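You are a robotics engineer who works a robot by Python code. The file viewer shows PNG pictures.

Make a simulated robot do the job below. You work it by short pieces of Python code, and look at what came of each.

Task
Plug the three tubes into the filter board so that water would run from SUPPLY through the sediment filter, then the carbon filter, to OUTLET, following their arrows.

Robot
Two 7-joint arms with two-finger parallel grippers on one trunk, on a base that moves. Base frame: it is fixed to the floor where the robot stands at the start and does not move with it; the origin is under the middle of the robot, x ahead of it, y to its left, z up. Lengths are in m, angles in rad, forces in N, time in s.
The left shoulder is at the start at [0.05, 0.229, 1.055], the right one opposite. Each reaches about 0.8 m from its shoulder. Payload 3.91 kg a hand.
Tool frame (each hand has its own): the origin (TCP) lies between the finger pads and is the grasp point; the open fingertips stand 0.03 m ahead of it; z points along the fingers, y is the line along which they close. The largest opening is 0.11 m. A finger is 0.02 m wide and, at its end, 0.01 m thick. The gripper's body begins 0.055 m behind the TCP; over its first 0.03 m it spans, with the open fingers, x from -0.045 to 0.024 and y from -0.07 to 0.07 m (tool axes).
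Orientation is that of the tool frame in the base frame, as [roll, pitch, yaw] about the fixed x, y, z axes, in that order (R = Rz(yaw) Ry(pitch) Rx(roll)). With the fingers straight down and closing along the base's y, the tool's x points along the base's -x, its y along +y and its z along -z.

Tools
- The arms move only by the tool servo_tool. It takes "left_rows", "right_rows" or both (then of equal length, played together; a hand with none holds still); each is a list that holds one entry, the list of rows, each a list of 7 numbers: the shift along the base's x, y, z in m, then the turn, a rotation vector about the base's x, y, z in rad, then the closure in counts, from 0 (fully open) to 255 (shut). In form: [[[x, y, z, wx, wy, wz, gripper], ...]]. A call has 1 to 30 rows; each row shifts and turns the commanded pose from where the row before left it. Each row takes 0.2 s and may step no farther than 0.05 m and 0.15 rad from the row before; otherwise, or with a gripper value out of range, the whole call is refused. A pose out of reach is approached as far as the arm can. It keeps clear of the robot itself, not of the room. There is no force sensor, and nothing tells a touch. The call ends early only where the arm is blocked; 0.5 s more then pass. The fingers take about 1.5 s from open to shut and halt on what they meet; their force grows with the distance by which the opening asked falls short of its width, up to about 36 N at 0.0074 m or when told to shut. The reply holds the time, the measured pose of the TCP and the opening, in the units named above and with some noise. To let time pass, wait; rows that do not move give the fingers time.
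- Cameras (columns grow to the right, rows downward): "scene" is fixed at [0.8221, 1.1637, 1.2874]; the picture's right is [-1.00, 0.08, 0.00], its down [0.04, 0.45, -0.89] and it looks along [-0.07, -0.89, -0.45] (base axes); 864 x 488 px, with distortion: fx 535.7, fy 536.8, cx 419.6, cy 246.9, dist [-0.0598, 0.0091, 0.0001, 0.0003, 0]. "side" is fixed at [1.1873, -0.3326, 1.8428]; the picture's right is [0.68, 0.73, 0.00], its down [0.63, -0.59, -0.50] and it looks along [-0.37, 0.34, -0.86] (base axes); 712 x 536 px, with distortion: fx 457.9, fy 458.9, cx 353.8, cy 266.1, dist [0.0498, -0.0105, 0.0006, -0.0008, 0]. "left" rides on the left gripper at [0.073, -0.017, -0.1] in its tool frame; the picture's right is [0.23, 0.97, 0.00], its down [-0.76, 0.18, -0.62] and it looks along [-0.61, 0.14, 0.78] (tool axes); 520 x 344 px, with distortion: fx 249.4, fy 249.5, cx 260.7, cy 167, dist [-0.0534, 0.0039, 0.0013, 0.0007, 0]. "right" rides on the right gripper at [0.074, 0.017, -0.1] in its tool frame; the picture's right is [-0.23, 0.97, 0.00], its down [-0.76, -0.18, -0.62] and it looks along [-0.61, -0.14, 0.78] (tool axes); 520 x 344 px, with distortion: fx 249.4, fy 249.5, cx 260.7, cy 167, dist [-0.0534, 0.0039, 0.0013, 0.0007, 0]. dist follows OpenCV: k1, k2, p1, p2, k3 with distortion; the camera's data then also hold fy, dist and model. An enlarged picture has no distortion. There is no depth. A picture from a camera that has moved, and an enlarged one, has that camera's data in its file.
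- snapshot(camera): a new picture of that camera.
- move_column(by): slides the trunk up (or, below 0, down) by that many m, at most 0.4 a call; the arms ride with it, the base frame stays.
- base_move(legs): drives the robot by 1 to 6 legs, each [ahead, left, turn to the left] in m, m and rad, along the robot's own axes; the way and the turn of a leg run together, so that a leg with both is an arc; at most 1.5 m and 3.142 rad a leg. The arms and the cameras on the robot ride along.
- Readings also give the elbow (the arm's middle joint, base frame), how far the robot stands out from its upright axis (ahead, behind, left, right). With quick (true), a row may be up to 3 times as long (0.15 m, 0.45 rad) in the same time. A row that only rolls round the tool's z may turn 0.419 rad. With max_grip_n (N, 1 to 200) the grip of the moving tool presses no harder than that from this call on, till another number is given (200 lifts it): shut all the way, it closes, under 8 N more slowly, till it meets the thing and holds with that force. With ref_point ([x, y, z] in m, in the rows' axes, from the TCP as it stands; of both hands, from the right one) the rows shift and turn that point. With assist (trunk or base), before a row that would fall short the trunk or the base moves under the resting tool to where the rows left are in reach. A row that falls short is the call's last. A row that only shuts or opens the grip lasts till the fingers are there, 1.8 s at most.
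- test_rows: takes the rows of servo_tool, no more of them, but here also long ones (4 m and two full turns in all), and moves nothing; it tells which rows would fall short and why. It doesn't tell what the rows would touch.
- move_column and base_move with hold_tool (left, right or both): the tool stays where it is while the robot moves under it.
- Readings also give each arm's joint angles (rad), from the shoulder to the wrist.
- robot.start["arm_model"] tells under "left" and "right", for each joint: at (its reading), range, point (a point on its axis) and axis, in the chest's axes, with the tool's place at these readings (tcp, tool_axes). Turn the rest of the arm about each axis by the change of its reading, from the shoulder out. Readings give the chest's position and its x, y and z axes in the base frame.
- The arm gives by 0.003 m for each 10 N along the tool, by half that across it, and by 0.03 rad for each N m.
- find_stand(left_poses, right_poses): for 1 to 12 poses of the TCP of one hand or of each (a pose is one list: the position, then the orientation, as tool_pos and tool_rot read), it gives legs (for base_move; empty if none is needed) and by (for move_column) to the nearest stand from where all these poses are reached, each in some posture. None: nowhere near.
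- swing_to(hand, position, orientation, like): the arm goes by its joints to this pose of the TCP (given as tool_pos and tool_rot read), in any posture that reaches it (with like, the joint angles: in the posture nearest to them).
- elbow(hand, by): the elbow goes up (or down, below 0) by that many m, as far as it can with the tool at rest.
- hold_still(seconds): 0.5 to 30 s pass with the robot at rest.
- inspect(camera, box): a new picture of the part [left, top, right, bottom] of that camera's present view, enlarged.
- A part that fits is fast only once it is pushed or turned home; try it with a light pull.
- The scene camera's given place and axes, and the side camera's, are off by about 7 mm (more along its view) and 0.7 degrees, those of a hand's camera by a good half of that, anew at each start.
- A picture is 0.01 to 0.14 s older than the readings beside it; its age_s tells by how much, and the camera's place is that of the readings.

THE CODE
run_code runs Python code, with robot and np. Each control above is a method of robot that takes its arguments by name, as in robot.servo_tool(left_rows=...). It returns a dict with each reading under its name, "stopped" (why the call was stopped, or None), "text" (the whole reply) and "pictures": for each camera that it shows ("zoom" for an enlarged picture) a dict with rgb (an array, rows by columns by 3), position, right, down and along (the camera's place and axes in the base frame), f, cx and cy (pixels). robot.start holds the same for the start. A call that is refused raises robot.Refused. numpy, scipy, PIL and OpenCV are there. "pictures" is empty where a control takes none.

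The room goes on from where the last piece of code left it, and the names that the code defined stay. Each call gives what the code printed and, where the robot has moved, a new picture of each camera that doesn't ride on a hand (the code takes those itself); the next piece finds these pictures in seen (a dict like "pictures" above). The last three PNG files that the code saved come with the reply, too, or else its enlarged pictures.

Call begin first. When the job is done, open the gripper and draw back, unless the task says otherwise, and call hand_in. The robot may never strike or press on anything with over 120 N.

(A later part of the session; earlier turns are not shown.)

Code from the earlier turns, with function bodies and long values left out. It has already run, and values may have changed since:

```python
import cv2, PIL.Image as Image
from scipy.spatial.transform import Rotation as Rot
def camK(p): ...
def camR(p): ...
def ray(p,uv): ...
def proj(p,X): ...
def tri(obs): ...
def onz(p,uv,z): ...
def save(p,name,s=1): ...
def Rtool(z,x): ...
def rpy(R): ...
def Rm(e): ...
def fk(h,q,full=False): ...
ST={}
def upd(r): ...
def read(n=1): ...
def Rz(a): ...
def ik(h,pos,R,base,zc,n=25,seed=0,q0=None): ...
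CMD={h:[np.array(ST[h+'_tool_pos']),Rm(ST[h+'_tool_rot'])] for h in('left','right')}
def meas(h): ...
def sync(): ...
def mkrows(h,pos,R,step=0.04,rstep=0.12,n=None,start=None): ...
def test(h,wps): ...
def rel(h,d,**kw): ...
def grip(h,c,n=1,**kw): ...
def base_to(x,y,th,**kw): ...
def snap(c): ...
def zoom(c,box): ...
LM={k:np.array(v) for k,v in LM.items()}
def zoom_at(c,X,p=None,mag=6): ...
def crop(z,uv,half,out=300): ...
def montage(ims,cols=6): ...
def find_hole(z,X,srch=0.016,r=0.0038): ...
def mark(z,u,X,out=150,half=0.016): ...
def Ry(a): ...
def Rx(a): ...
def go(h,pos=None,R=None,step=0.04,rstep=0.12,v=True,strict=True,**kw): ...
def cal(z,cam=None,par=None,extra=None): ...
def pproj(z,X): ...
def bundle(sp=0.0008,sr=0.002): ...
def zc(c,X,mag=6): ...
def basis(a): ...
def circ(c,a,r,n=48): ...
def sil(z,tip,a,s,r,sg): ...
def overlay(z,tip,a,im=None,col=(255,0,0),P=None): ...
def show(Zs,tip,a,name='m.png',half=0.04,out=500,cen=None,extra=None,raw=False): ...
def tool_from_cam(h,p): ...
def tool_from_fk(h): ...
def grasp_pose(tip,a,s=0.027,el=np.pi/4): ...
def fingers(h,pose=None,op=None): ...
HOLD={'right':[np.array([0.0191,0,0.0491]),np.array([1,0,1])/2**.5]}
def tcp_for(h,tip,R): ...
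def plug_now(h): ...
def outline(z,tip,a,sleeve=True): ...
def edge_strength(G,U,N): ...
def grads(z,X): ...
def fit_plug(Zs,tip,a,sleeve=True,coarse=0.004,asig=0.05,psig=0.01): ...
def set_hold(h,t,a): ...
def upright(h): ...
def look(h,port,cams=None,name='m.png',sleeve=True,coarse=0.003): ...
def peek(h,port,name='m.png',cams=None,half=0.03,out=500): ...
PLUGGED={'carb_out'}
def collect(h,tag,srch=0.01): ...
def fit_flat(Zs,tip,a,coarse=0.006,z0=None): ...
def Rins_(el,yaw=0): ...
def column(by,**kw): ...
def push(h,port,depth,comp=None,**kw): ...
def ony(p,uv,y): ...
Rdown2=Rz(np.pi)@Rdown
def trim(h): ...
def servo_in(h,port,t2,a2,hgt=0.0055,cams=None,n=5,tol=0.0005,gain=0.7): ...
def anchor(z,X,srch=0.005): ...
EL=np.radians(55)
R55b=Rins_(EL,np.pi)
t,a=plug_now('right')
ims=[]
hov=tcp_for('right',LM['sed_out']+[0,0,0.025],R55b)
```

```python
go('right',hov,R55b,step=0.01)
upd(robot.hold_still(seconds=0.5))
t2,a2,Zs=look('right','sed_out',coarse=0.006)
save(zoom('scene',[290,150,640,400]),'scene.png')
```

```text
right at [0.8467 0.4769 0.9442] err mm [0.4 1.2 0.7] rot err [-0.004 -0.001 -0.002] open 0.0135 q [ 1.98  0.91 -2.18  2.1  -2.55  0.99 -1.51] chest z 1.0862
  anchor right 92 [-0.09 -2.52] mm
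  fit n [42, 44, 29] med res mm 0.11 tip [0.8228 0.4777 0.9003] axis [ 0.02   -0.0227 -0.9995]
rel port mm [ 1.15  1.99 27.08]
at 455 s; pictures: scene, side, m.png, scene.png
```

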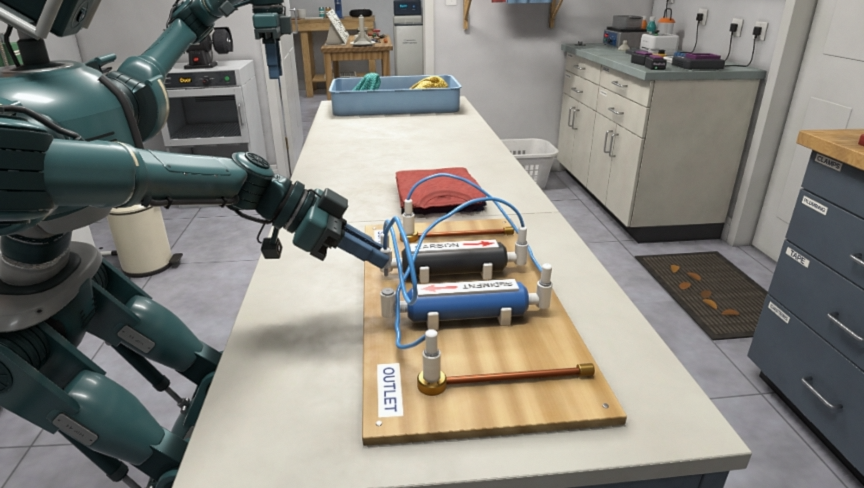

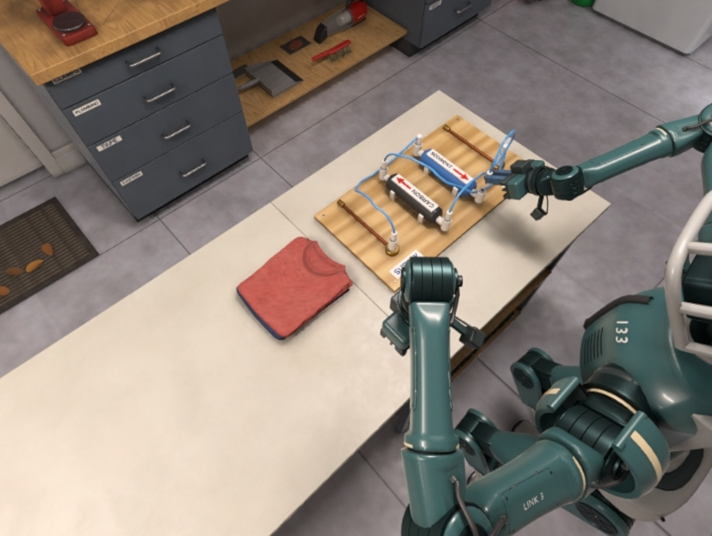

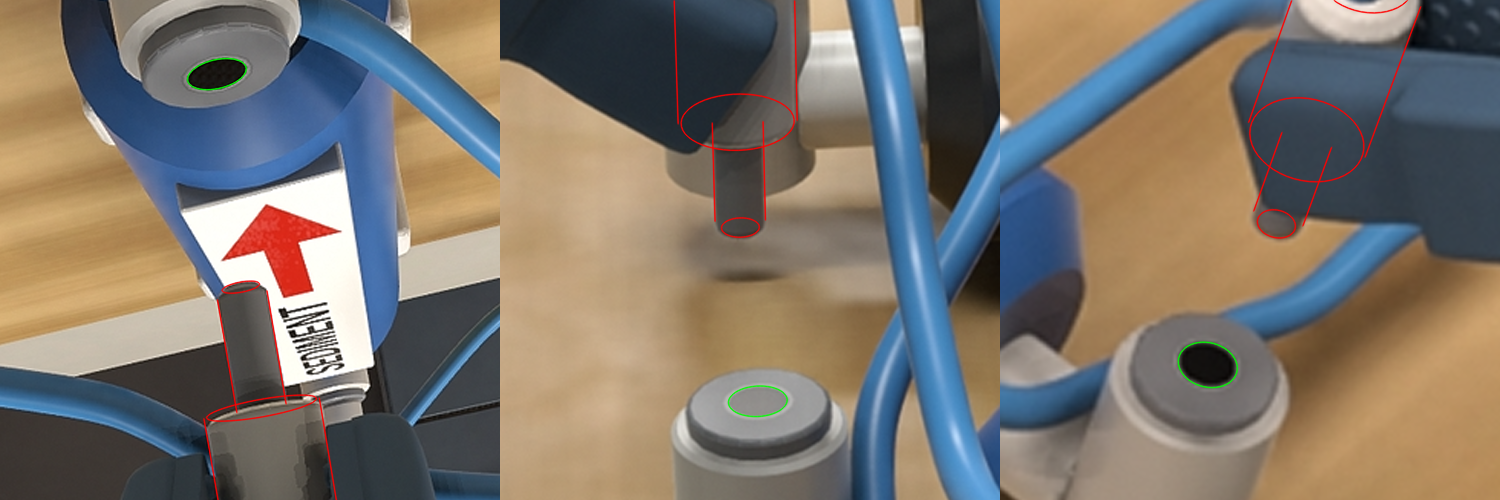

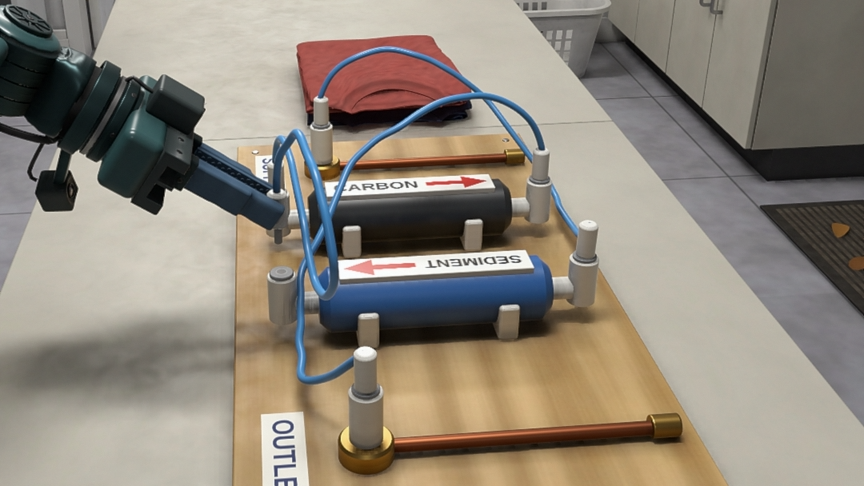

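```python
set_hold('right',t2,a2);Ru=upright('right')
go('right',tcp_for('right',LM['sed_out']+[0,0,0.007],Ru),Ru,step=0.005)
upd(robot.hold_still(seconds=0.5))
t2,a2,Zs=look('right','sed_out',cams=('right','scene'))
t2,a2=servo_in('right','sed_out',t2,a2,cams=('right','scene'),n=3,tol=0.0006)
```

```text
hold [array([ 0.0219, -0.002 ,  0.0439]), array([0.8302, 0.0227, 0.557 ])]
right at [0.8482 0.4727 0.9242] err mm [ 2.2 -0.   1.3] rot err [ 0.002  0.001 -0.003] open 0.0135 q [ 1.92  0.88 -2.19  2.1  -2.65  1.03 -1.46] chest z 1.0862
  anchor right 35 [-0.47 -1.26] mm
  fit n [51, 43] med res mm 0.15 tip [0.8225 0.4747 0.8817] axis [ 0.007  -0.0179 -0.9998]
rel port mm [ 0.81 -0.96  8.46]
  hold [array([ 0.0211, -0.0011,  0.0424]), array([0.8336, 0.0406, 0.5508])]
  anchor right 41 [-0.8  -0.98] mm
  fit n [52, 42] med res mm 0.15 tip [0.8209 0.4748 0.8783] axis [-0.0138 -0.0287 -0.9995]
rel port mm [-0.82 -0.86  5.02]
  hold [array([ 0.0216, -0.0005,  0.0441]), array([0.8216, 0.0514, 0.5678])]
  anchor right 38 [-0.63 -1.11] mm
  fit n [53, 43] med res mm 0.14 tip [0.8209 0.4758 0.8784] axis [-0.0124 -0.021  -0.9997]
rel port mm [-0.76  0.16  5.15]
  hold [array([ 0.0215, -0.0009,  0.0446]), array([0.8227, 0.0437, 0.5668])]
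  anchor right 44 [-0.49 -1.62] mm
  fit n [48, 43] med res mm 0.14 tip [0.8219 0.4759 0.8795] axis [-0.0097 -0.0041 -0.9999]
rel port mm [0.19 0.23 6.24]
  hold [array([ 0.0211, -0.0011,  0.0438]), array([0.8247, 0.0268, 0.5649])]
at 461 s; pictures: scene, side, m.png
```

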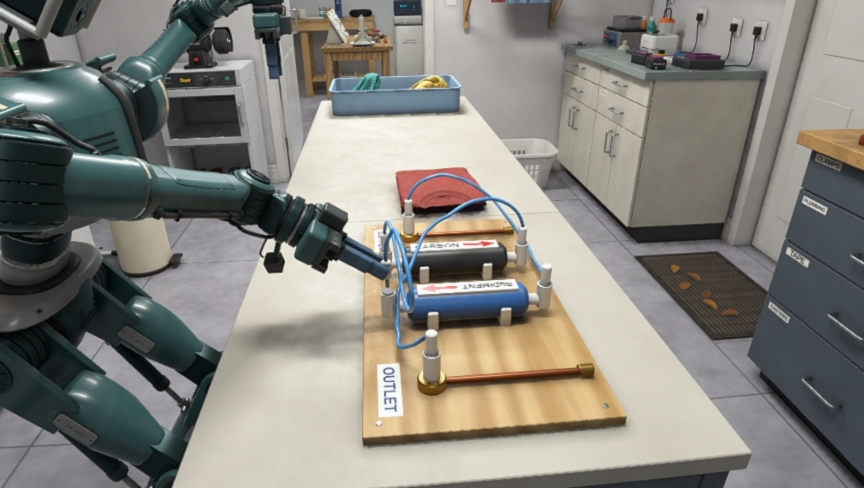

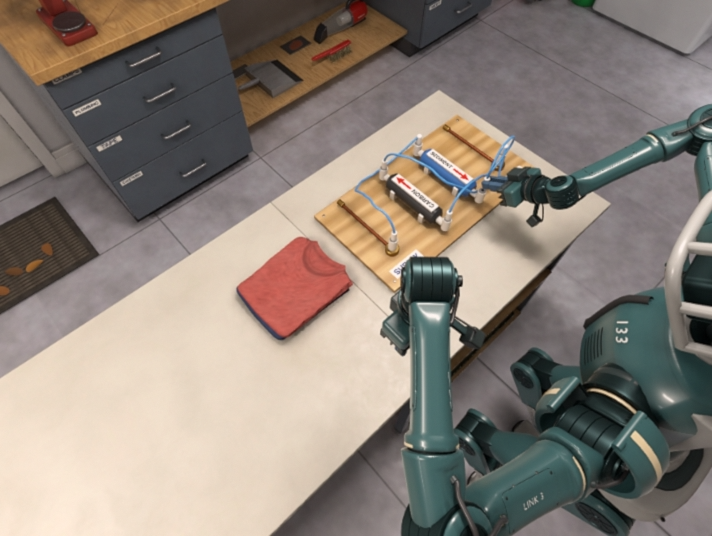

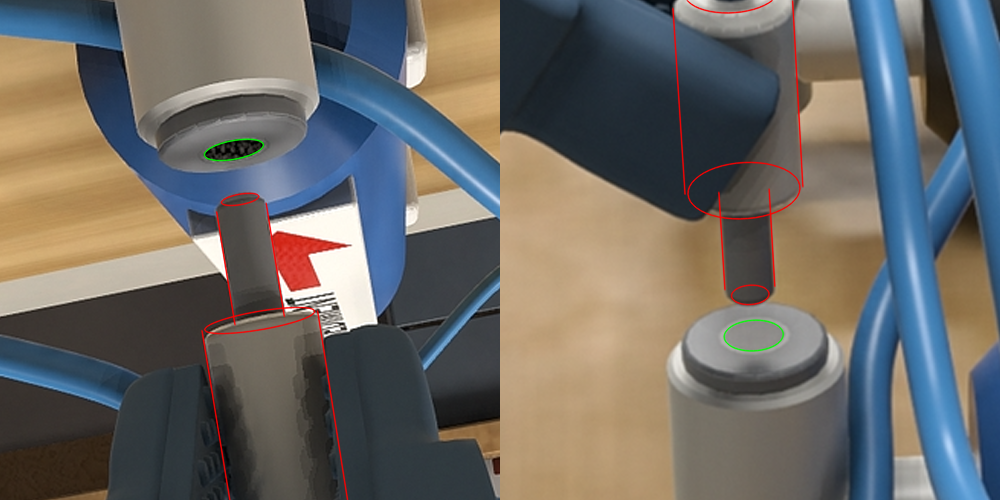

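```python
Rc=CMD['right'][1]
test('right',[(tcp_for('right',LM['sed_out']+[-0.002,0,-0.027],Rc),None)])
go('right',tcp_for('right',LM['sed_out']+[0,0,-0.007],Rc),step=0.0015)
peek('right','sed_out');
```

```text
every row is in reach
right at [0.8481 0.4738 0.9077] err mm [ 1.8  0.2 -0.4] rot err [ 0.002  0.01  -0.006] open 0.0135 q [ 1.84  0.9  -2.14  2.09 -2.71  1.04 -1.46] chest z 1.0847
at 463 s; pictures: scene, side, m.png
```

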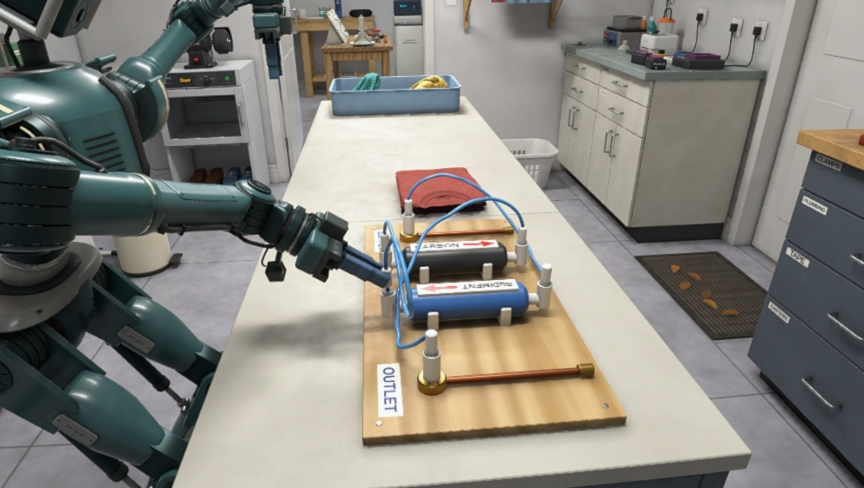

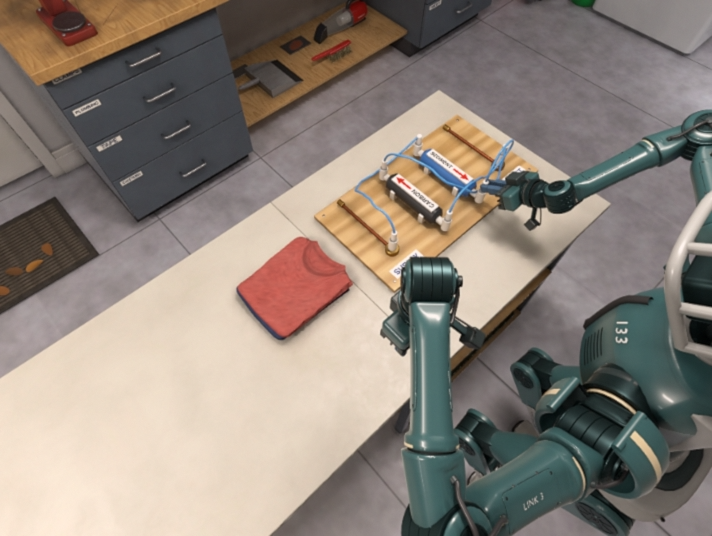

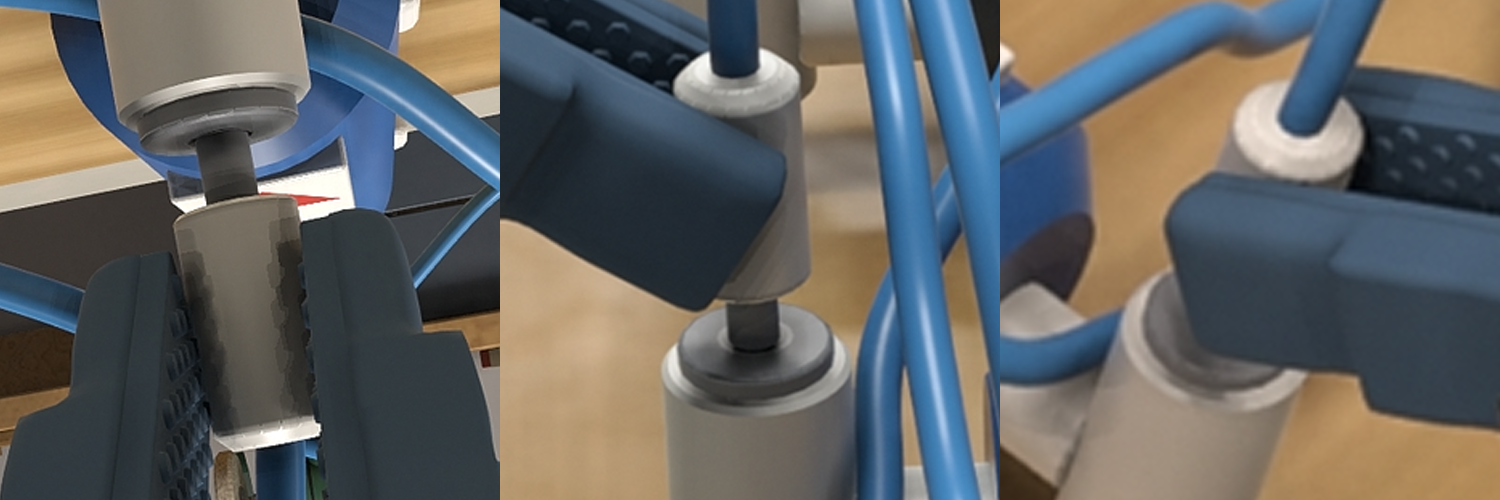

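```python
rows=[]
for d,c in((0.019,0.002),(0.023,0.0025)):
    push('right','sed_out',d,c);rows.append(peek('right','sed_out',None,cams=('right','scene'),out=450))
save(np.vstack(rows),'m.png')
```

```text
right at [0.8472 0.4743 0.9015] err mm [2.9 0.6 5.4] rot err [ 0.002  0.01  -0.008] open 0.0135 q [ 1.81  0.89 -2.14  2.08 -2.74  1.04 -1.44] chest z 1.085
right at [0.8473 0.4743 0.901 ] err mm [3.5 0.6 8.9] rot err [ 0.002  0.017 -0.006] open 0.0135 q [ 1.8   0.89 -2.14  2.08 -2.75  1.04 -1.44] chest z 1.0848
at 466 s; pictures: scene, side, m.png
```

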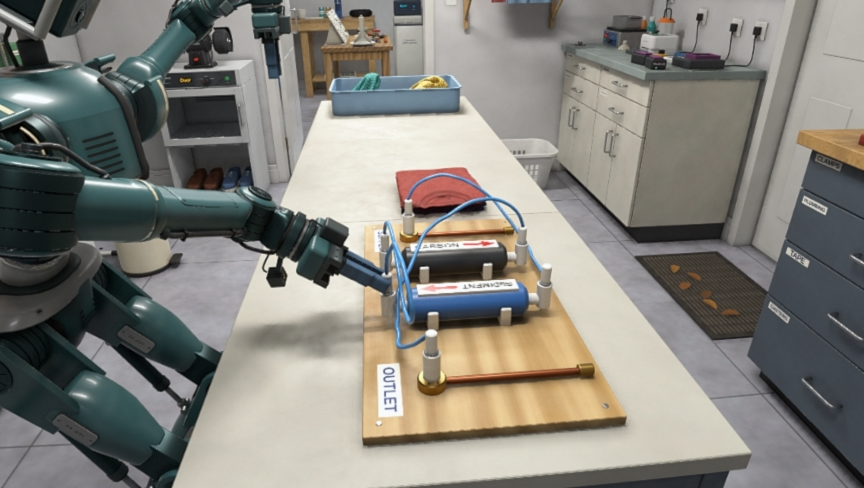

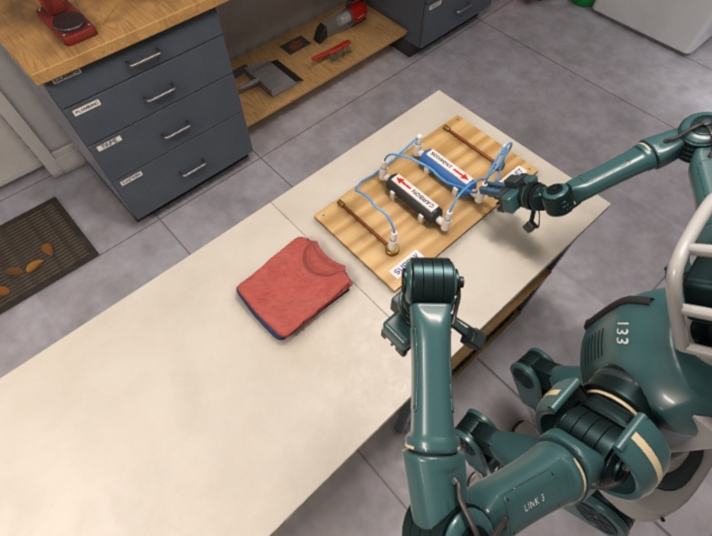

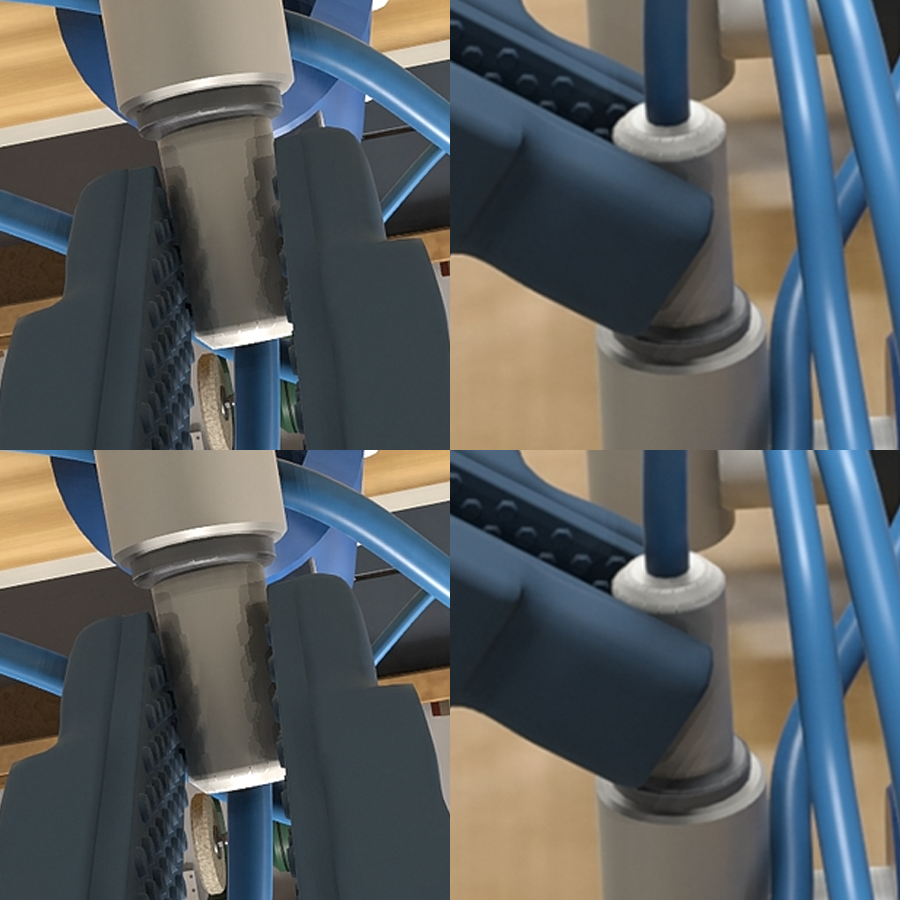

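```python
push('right','sed_out',0.0105,-0.001);a_=peek('right','sed_out',None,cams=('right','scene'),out=450)
held=meas('right')[0][2]<0.9025;print('held',held)
push('right','sed_out',0.0142,0)
save(a_,'m.png')
if held:
    grip('right',185)
    go('right',CMD['right'][0]-0.06*CMD['right'][1][:,2]+[0,0,0.005],None,step=0.015)
    go('right',[1.05,0.57,1.13],Rdown2)
    PLUGGED.add('sed_out')
    base_to(1.50,0.25,np.pi)
    save(zoom('scene',[330,150,640,420]),'scene.png');save(zoom('side',[320,90,560,300]),'side.png')
```

```text
right at [0.847  0.4739 0.9006] err mm [-0.3  0.3 -4. ] rot err [ 0.    -0.003 -0.003] open 0.0135 q [ 1.82  0.9  -2.14  2.09 -2.72  1.03 -1.45] chest z 1.0849
held True
right at [0.8472 0.4737 0.9005] err mm [ 0.9  0.1 -0.4] rot err [ 0.001  0.004 -0.003] open 0.0135 q [ 1.81  0.89 -2.14  2.08 -2.73  1.04 -1.45] chest z 1.0843
right opening 0.0303
right at [0.8975 0.4739 0.94  ] err mm [1.3 1.  0.7] rot err [ 0.     0.002 -0.   ] open 0.0303 q [ 1.92  1.01 -2.12  2.3  -2.65  1.15 -1.5 ] chest z 1.0842
right at [1.0494 0.5693 1.1327] err mm [-0.6 -0.7  2.7] rot err [ 0.001 -0.001  0.004] open 0.0303 q [ 2.52  1.15 -1.89  1.92 -1.01  1.96 -2.32] chest z 1.0869
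base [1.4967, 0.2515, 3.134] stands out [0.393, 0.295, 0.57, 0.571]
at 474 s; pictures: scene, side, m.png, scene.png, side.png
```

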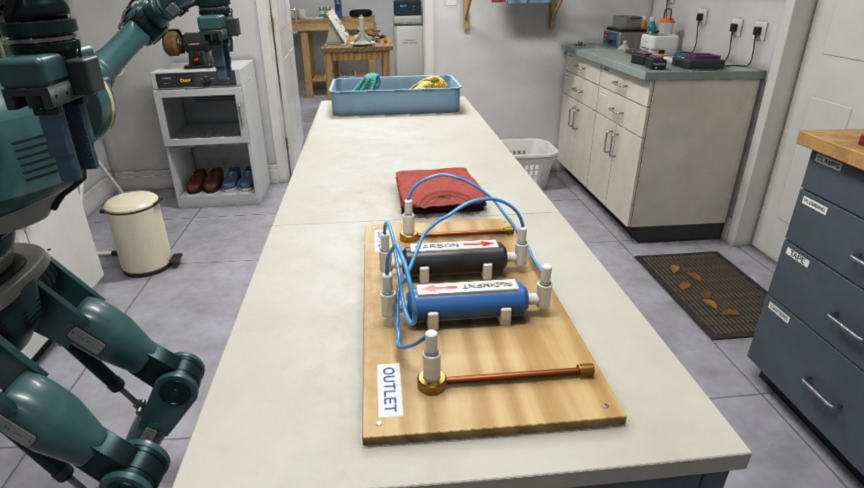

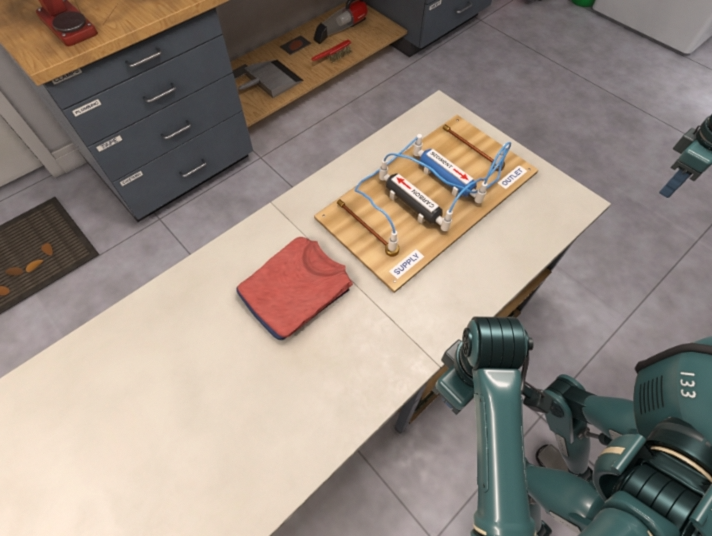

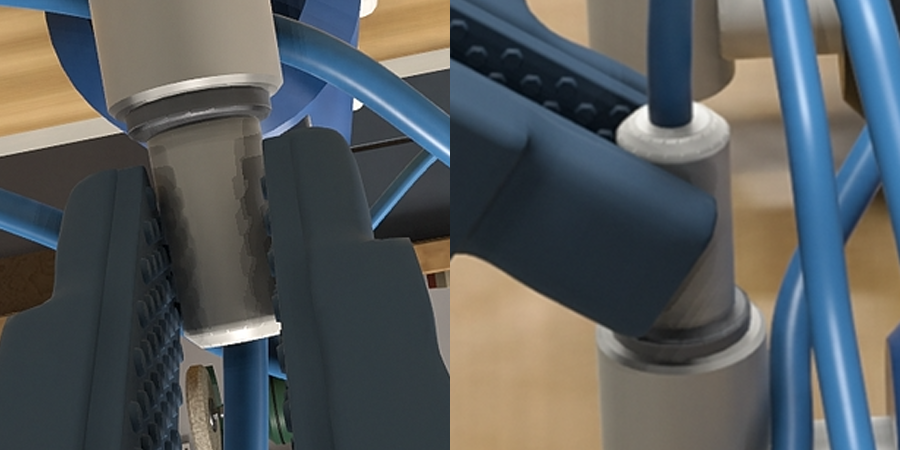

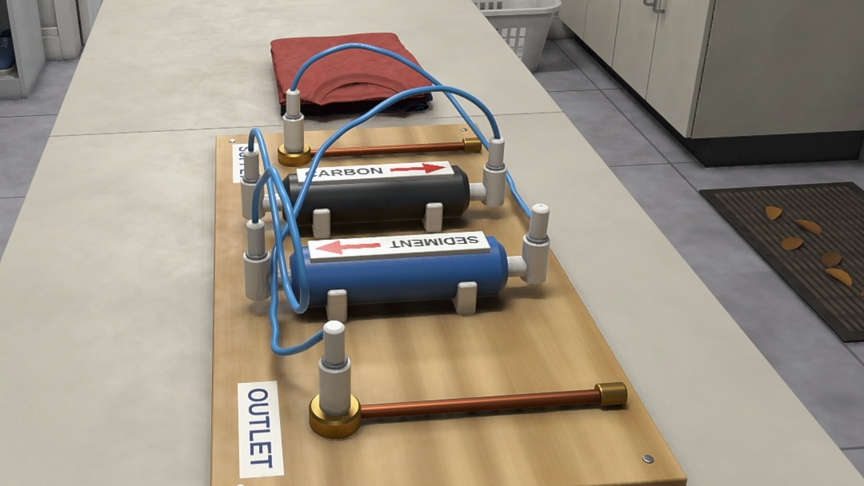

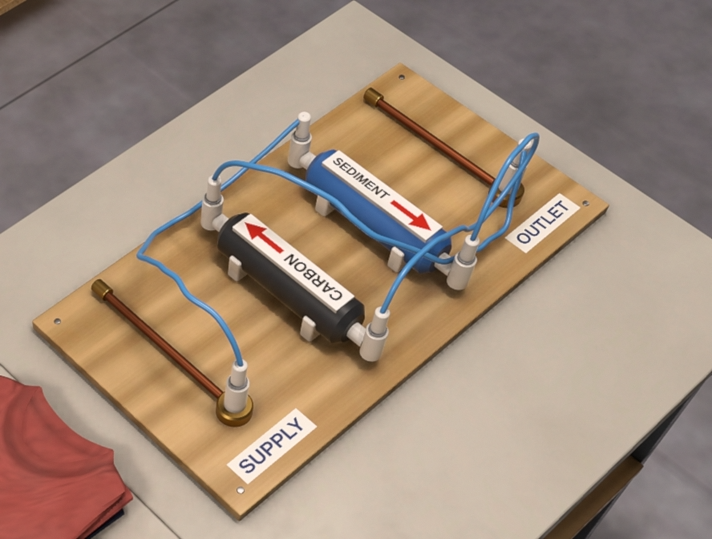

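```python
base_to(1.39,0.50,np.pi)
V=[]
for p,R in[([0.95,0.66,0.97],Rins_(np.radians(40),np.pi+0.3)),([0.88,0.60,1.08],Rdown2)]:
    go('right',p,R);upd(robot.hold_still(seconds=0.5))
    V.append(zc('right',np.array([0.80,0.57,0.90]),2))
go('right',[1.04,0.80,1.13],Rdown2)
V.append(zc('scene',np.array([0.80,0.57,0.90]),3.5));V.append(zc('side',np.array([0.80,0.57,0.90]),6))
save(np.hstack([V[0]['rgb'],V[1]['rgb']]),'h.png',1.5);save(V[2],'scene.png');save(V[3],'side.png')
```

```text
base [1.3951, 0.494, 3.139] stands out [0.394, 0.295, 0.57, 0.571]
right at [0.9506 0.6633 0.9702] err mm [0.6 3.3 0.2] rot err [ 0.002 -0.004 -0.   ] open 0.0303 q [ 2.07  0.99 -2.01  2.32 -2.03  1.04 -1.95] chest z 1.0871
right at [0.883  0.6001 1.0817] err mm [3.  0.1 1.7] rot err [-0.     0.    -0.002] open 0.0303 q [ 2.11  0.36 -1.84  1.28 -1.08  1.66 -2.27] chest z 1.0868
right at [1.0422 0.8018 1.1303] err mm [2.2 1.8 0.3] rot err [-0.003  0.002 -0.002] open 0.0303 q [ 2.45  1.11 -1.84  1.89 -1.03  1.94 -2.31] chest z 1.0859
at 484 s; pictures: scene, side, h.png, scene.png, side.png
```

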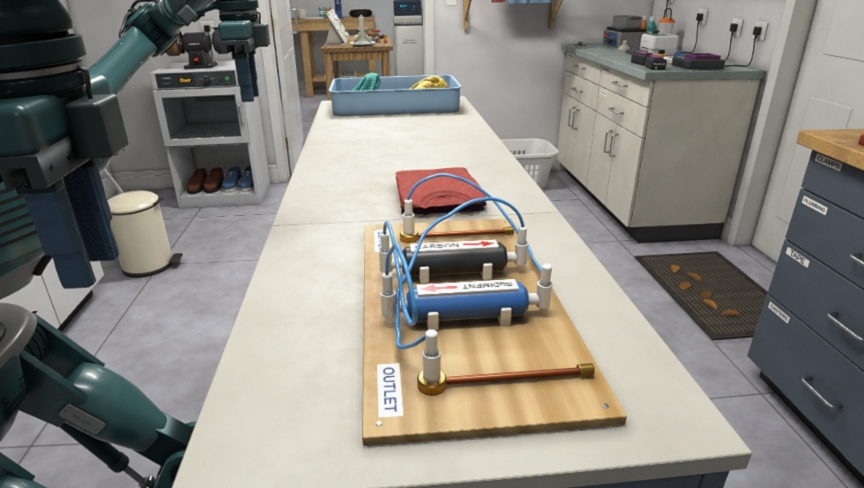

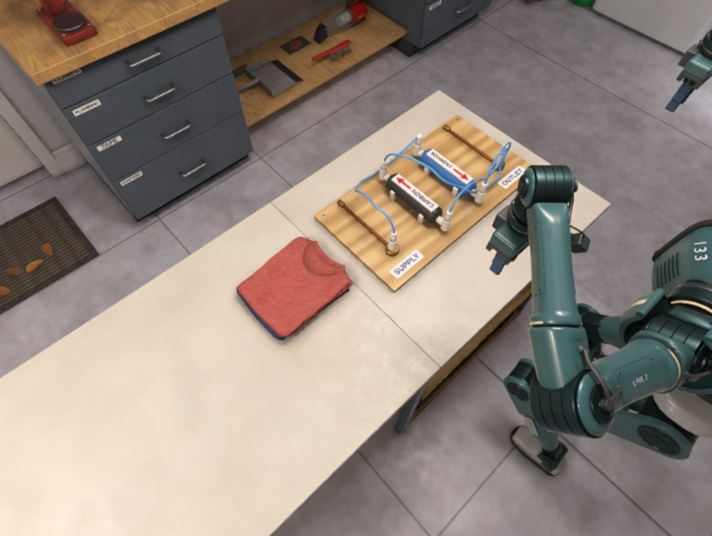

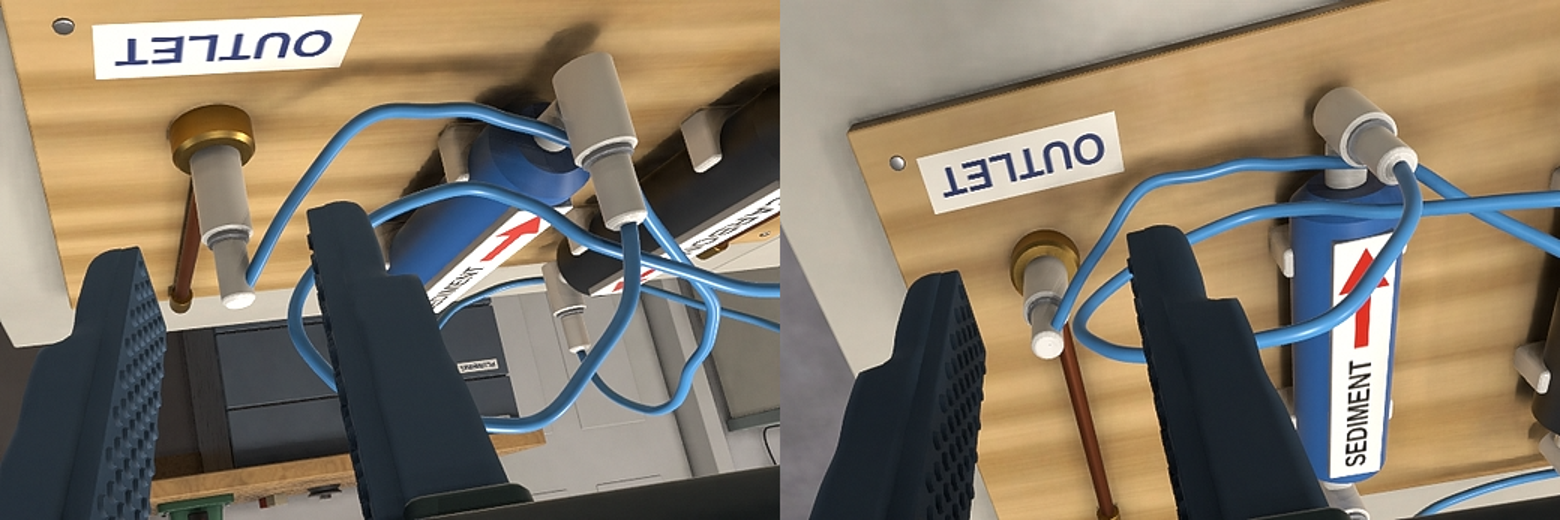

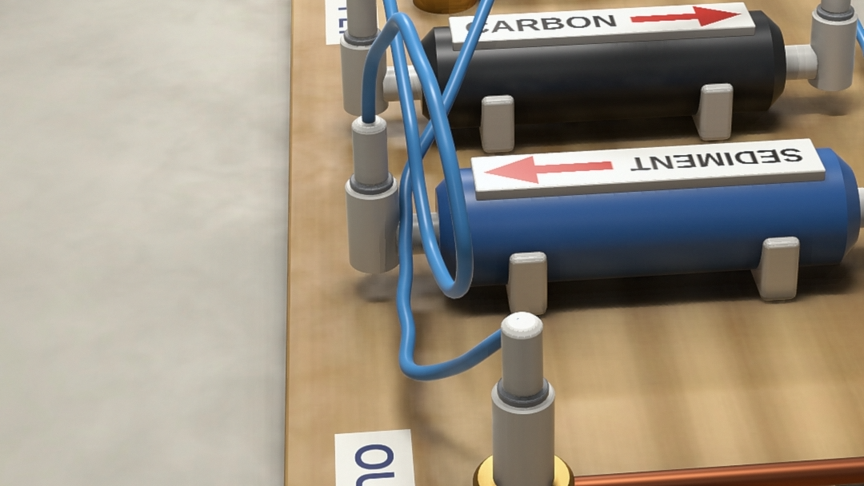

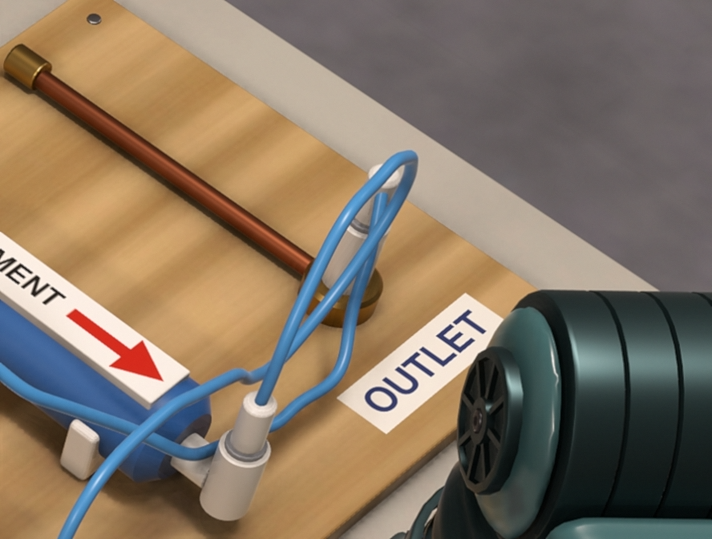

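```python
def line3(obs):
    N=[];D=[]
    for z,u1,u2 in obs:
        o,v1=ray(z,u1);_,v2=ray(z,u2);n=np.cross(v1,v2);n/=np.linalg.norm(n);N.append(n);D.append(n@o)
    N=np.array(N);d=np.linalg.svd(N)[2][-1];return N,np.array(D),d
N,D,d0=line3([(V[0],(252/1.5,282/1.5),(290/1.5,207/1.5)),(V[1],(283/1.5,318/1.5),(325/1.5,243/1.5)),(V[2],(500,338),(470,360)),(V[3],(381,195),(366,270))])
d0*=-np.sign(d0[2]);piv=LM['outlet']+[0,0,0.027];print(d0,N@d0,(N@piv-D)*1e3,'fold deg',np.degrees(np.arccos(d0[2])))
G=piv+d0*0.032;print(G)
ims=[]
for z in V:
    im=z['rgb'].copy()
    for X in(piv,G):
        u=proj(z,X)[0];cv2.drawMarker(im,(int(u[0]),int(u[1])),(255,0,0),cv2.MARKER_CROSS,10,1)
    zz=dict(z);zz['rgb']=im;ims.append(crop(zz,proj(z,G)[0],0.06*z['f']/np.linalg.norm(G-z['position']),380))
save(np.hstack(ims),'m.png')
n=np.cross(d0,[0,0,1.]);n/=np.linalg.norm(n)   # rotation about n lifts the hose
m=np.cross(d0,n);m*=-np.sign(m[2])
ph=np.radians(25);zt=n*np.cos(ph)+m*np.sin(ph);print('n',n,'tool z',zt)
R0=Rtool(zt,-d0)
def rolled(ang,back=0.007):
    Q=Rot.from_rotvec(zt*ang).as_matrix();return piv+Q@(G-piv)-zt*(0.03-back),Q@R0
for ang in np.radians([0,45,90,120,135]):
    p,R=rolled(ang);corners=p+np.array([[x,y,z] for x in(-.045,.024) for y in(-.07,.07) for z in(-.055,-.085)]+[[.10,.017,-.11]])@R.T
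    print(round(np.degrees(ang)),'hose dir',-R[:,0],'low',corners[:8,2].min().round(3),'cam',corners[8])
for h in('right','left'):
    print(h,robot.find_stand(**{h+'_poses':[list(map(float,p))+rpy(R) for p,R in[rolled(0,-0.05),rolled(0),rolled(1.1),rolled(2.2)]]})['text'])
```

```text
[ 0.3976 -0.5352 -0.7453] [ 0.0168 -0.0369  0.0039  0.0265] [-2.0564  1.2761 -0.4076  0.1006] fold deg 138.1861130085739
[0.7841 0.6091 0.8765]
n [-0.8027 -0.5964  0.    ] tool z [-0.9154 -0.2876 -0.2818]
0 hose dir [ 0.3976 -0.5352 -0.7453] low 0.823 cam [0.865  0.7143 0.9782]
45 hose dir [ 0.3261 -0.9401 -0.0997] low 0.848 cam [0.875  0.7315 0.9284]
90 hose dir [ 0.0636 -0.7943  0.6042] low 0.875 cam [0.8956 0.7094 0.884 ]
120 hose dir [-0.1437 -0.4203  0.896 ] low 0.905 cam [0.9093 0.6784 0.871 ]
135 hose dir [-0.2362 -0.1832  0.9543] low 0.923 cam [0.9147 0.6609 0.8712]
right legs: []
by: 0.0
left legs: [[0.0, -0.15, 0.0]]
by: 0.0
at 484 s; pictures: scene, side, m.png
```

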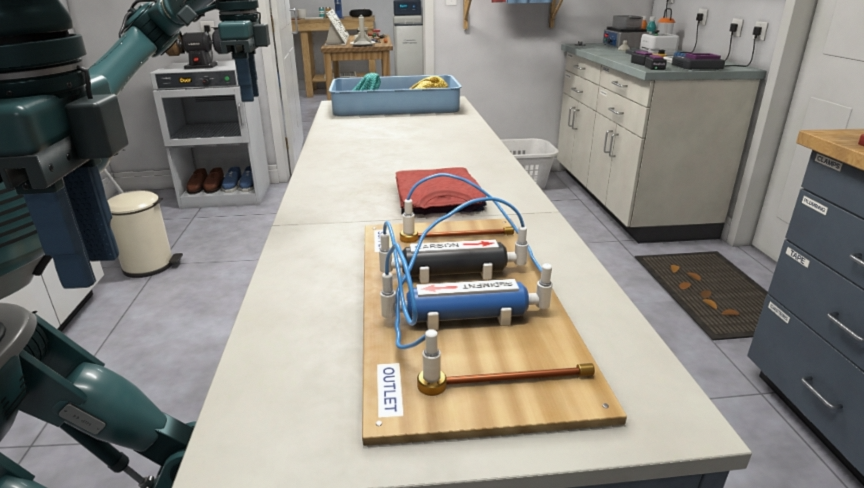

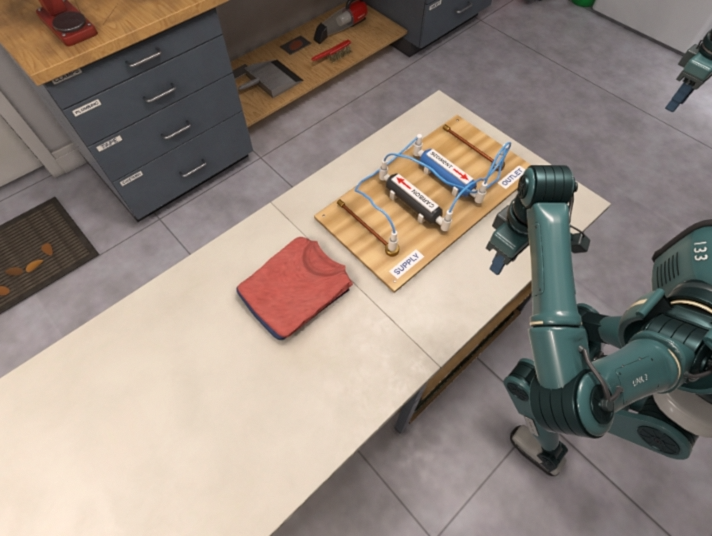

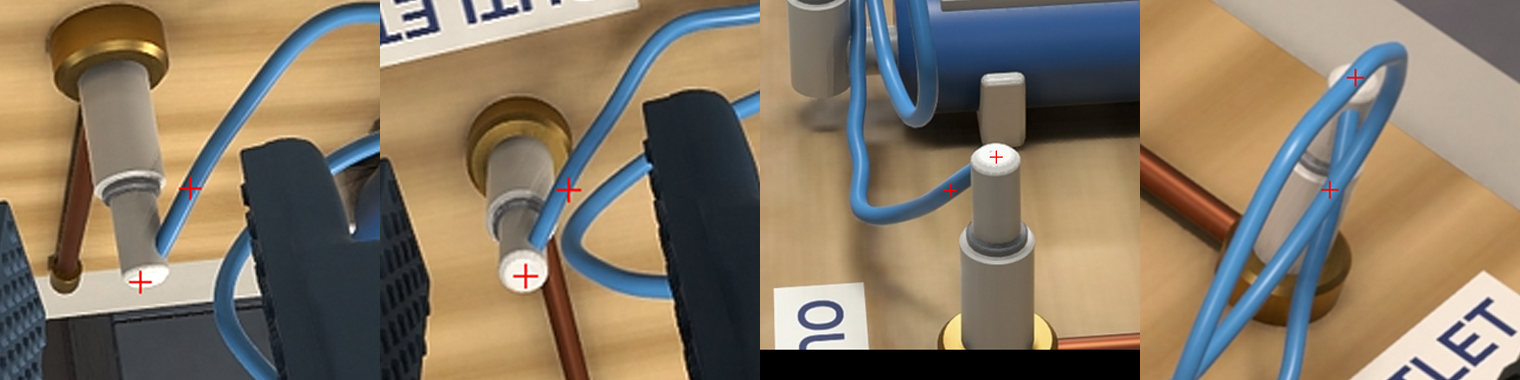

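```python
base_to(1.55,0.5,np.pi)
base_to(1.52,1.7,np.pi)
base_to(1.48,1.75,np.pi)
upd(robot.base_move(legs=[[0,0,np.pi/2]]));sync()
base_to(1.1,1.9,-np.pi/2)
upd(robot.base_move(legs=[[0,0,np.pi/2]]));sync()
base_to(1.1,1.9,0)
base_to(0.08,1.9,0)
base_to(0.05,1.2,0)
base_to(0.0,0.42,0)
```

```text
base [1.5452, 0.4998, -3.138] stands out [0.401, 0.295, 0.57, 0.565]
base [1.5035, 1.675, -3.116] stands out [0.401, 0.295, 0.57, 0.565]
base [1.4811, 1.7538, -3.142] stands out [0.401, 0.295, 0.57, 0.565]
base [1.1014, 1.9015, -1.566] stands out [0.401, 0.295, 0.571, 0.565]
base [1.0991, 1.8993, 0.002] stands out [0.401, 0.295, 0.57, 0.565]
base [0.0668, 1.9061, -0.007] stands out [0.401, 0.295, 0.571, 0.565]
base [0.0569, 1.1886, 0.008] stands out [0.401, 0.295, 0.57, 0.565]
base [-0.0005, 0.4219, 0.018] stands out [0.401, 0.295, 0.571, 0.565]
at 531 s; pictures: scene, side
```

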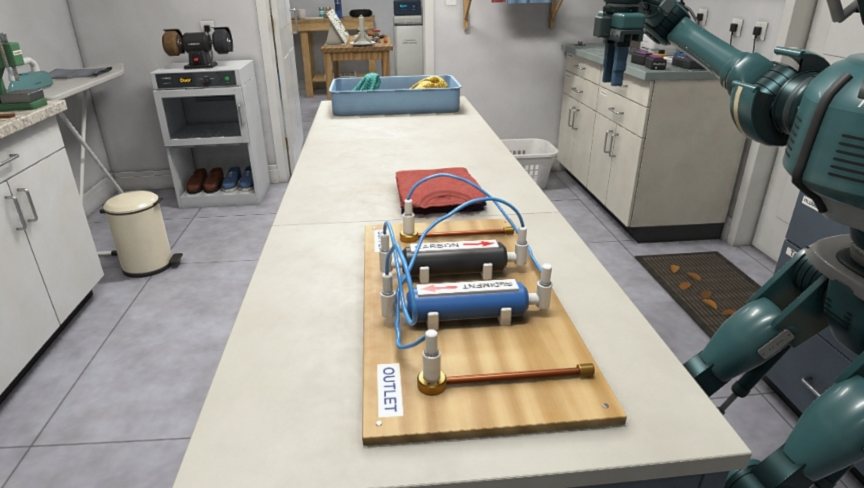

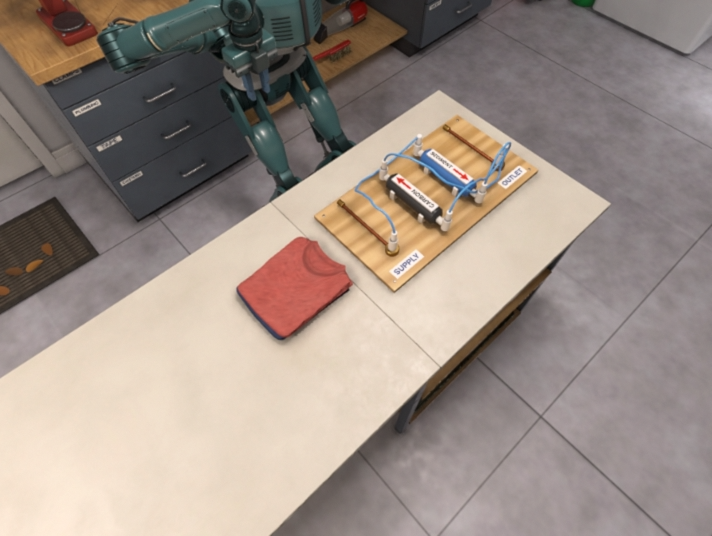

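```python
go('right',[0.46,0.40,0.95],Rins_(np.radians(35)));upd(robot.hold_still(seconds=0.5))
cen=np.array([0.57,0.43,0.875])
V=[zc('right',cen,2),zc('scene',cen,6),zc('side',cen,6)]
save(V[0],'h.png',2);save(V[1],'scene.png');save(V[2],'side.png')
```

```text
right at [0.459  0.4011 0.9502] err mm [-1.   1.1  0.2] rot err [-0.002  0.005 -0.001] open 0.0303 q [ 2.05  0.28 -1.99  1.99 -1.88  1.23 -1.34] chest z 1.0882
at 533 s; pictures: scene, side, h.png, scene.png, side.png
```

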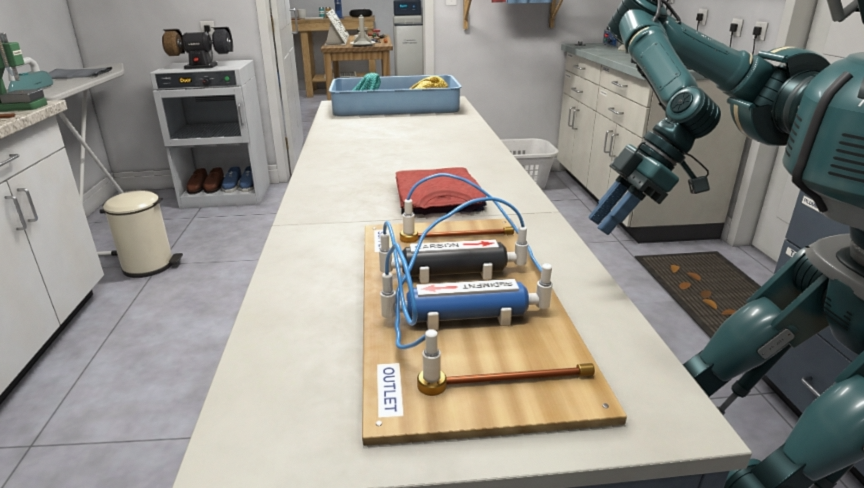

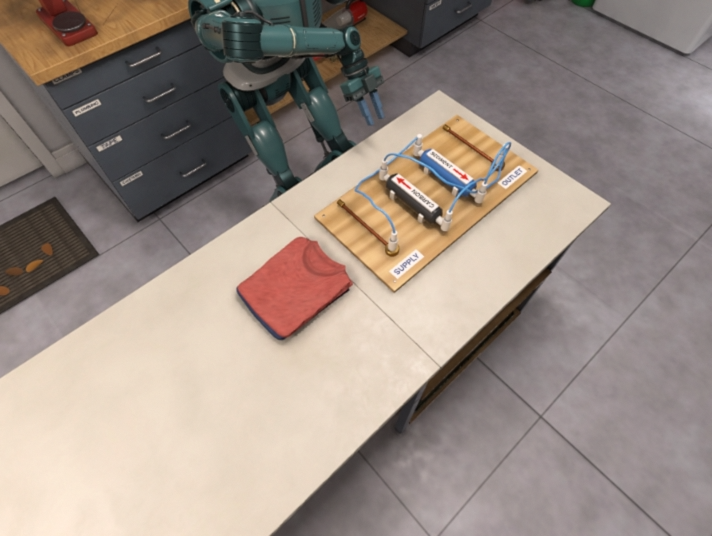

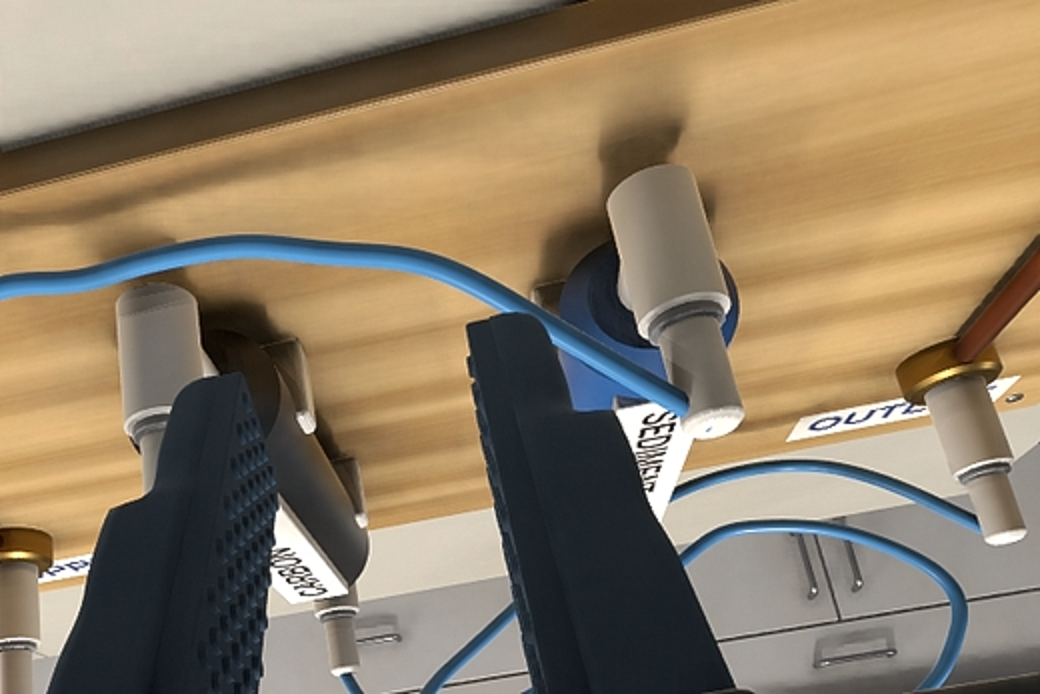

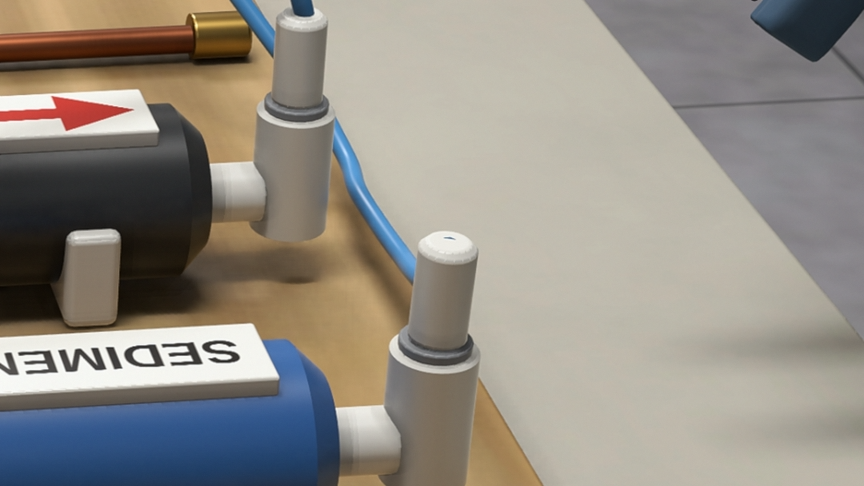

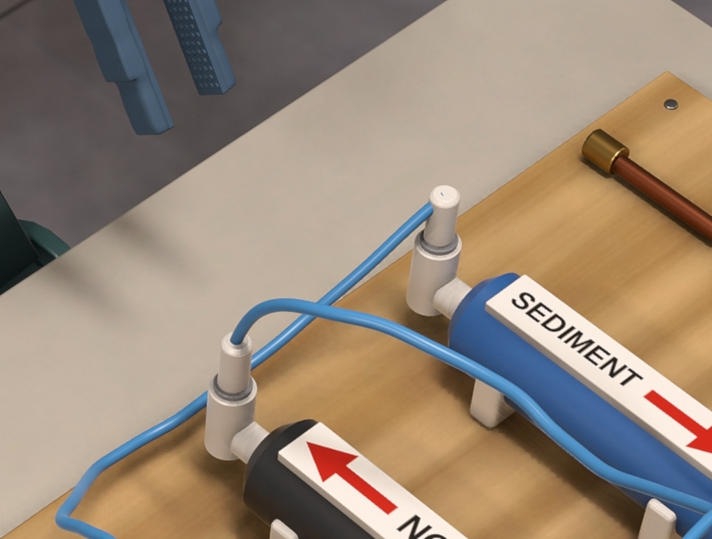

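```python
N,D,d0=line3([(V[0],(680/2,404/2),(520/2,306/2)),(V[2],(428,210),(370,263))])
d0*=-np.sign(d0[2]);piv=LM['sed_in']+[0,0,0.027];print(d0,(N@piv-D)*1e3,'fold deg',np.degrees(np.arccos(d0[2])))
G=piv+d0*0.04
A_=np.vstack([N,d0]);G=np.linalg.solve(A_,np.r_[D,d0@G]);print('G',G);d0=(G-piv)/np.linalg.norm(G-piv)
n=np.cross(d0,[0,0,1.]);n/=np.linalg.norm(n);m=np.cross(d0,n);m*=-np.sign(m[2]);print(n,m)
# come from the robot's side (tool z opposite to n); a negative roll then lifts the hose
ph=np.radians(28);zt=-n*np.cos(ph)+m*np.sin(ph);print('tool z',zt)
R0=Rtool(zt,-d0)
def rolled(ang,back=0.008):
    Q=Rot.from_rotvec(-zt*ang).as_matrix();return piv+Q@(G-piv)-zt*(0.03-back),Q@R0
for ang in np.radians([0,45,90,120,135]):
    p,R=rolled(ang);corners=p+np.array([[x,y,z] for x in(-.045,.024) for y in(-.07,.07) for z in(-.055,-.085)]+[[.10,.017,-.11]])@R.T
    print(round(np.degrees(ang)),'hose dir',-R[:,0],'low',corners[:8,2].min().round(3),'cam',corners[8])
test('right',[(rolled(0,-0.05)[0]+[0,0,0.05],R0),rolled(0,-0.05),rolled(0),rolled(.7),rolled(1.4),rolled(2.1)])
```

```text
[-0.2471 -0.731  -0.6361] [-0.913  -0.3632] fold deg 129.4981223545146
G [0.5705 0.4468 0.8745]
[-0.9382  0.3462  0.    ] [ 0.2235  0.6057 -0.7637]
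tool z [ 0.9333 -0.0213 -0.3585]
0 hose dir [-0.2644 -0.7164 -0.6456] low 0.826 cam [0.4778 0.5095 0.9978]
45 hose dir [-0.0151 -0.9997  0.0203] low 0.863 cam [0.4649 0.5385 0.9623]
90 hose dir [ 0.2431 -0.6973  0.6743] low 0.894 cam [0.4478 0.5323 0.9181]
120 hose dir [ 0.3427 -0.2457  0.9067] low 0.927 cam [0.4391 0.5095 0.897 ]
135 hose dir [0.3588 0.0135 0.9333] low 0.941 cam [0.4366 0.4945 0.8913]
every row is in reach
at 533 s; pictures: scene, side
```

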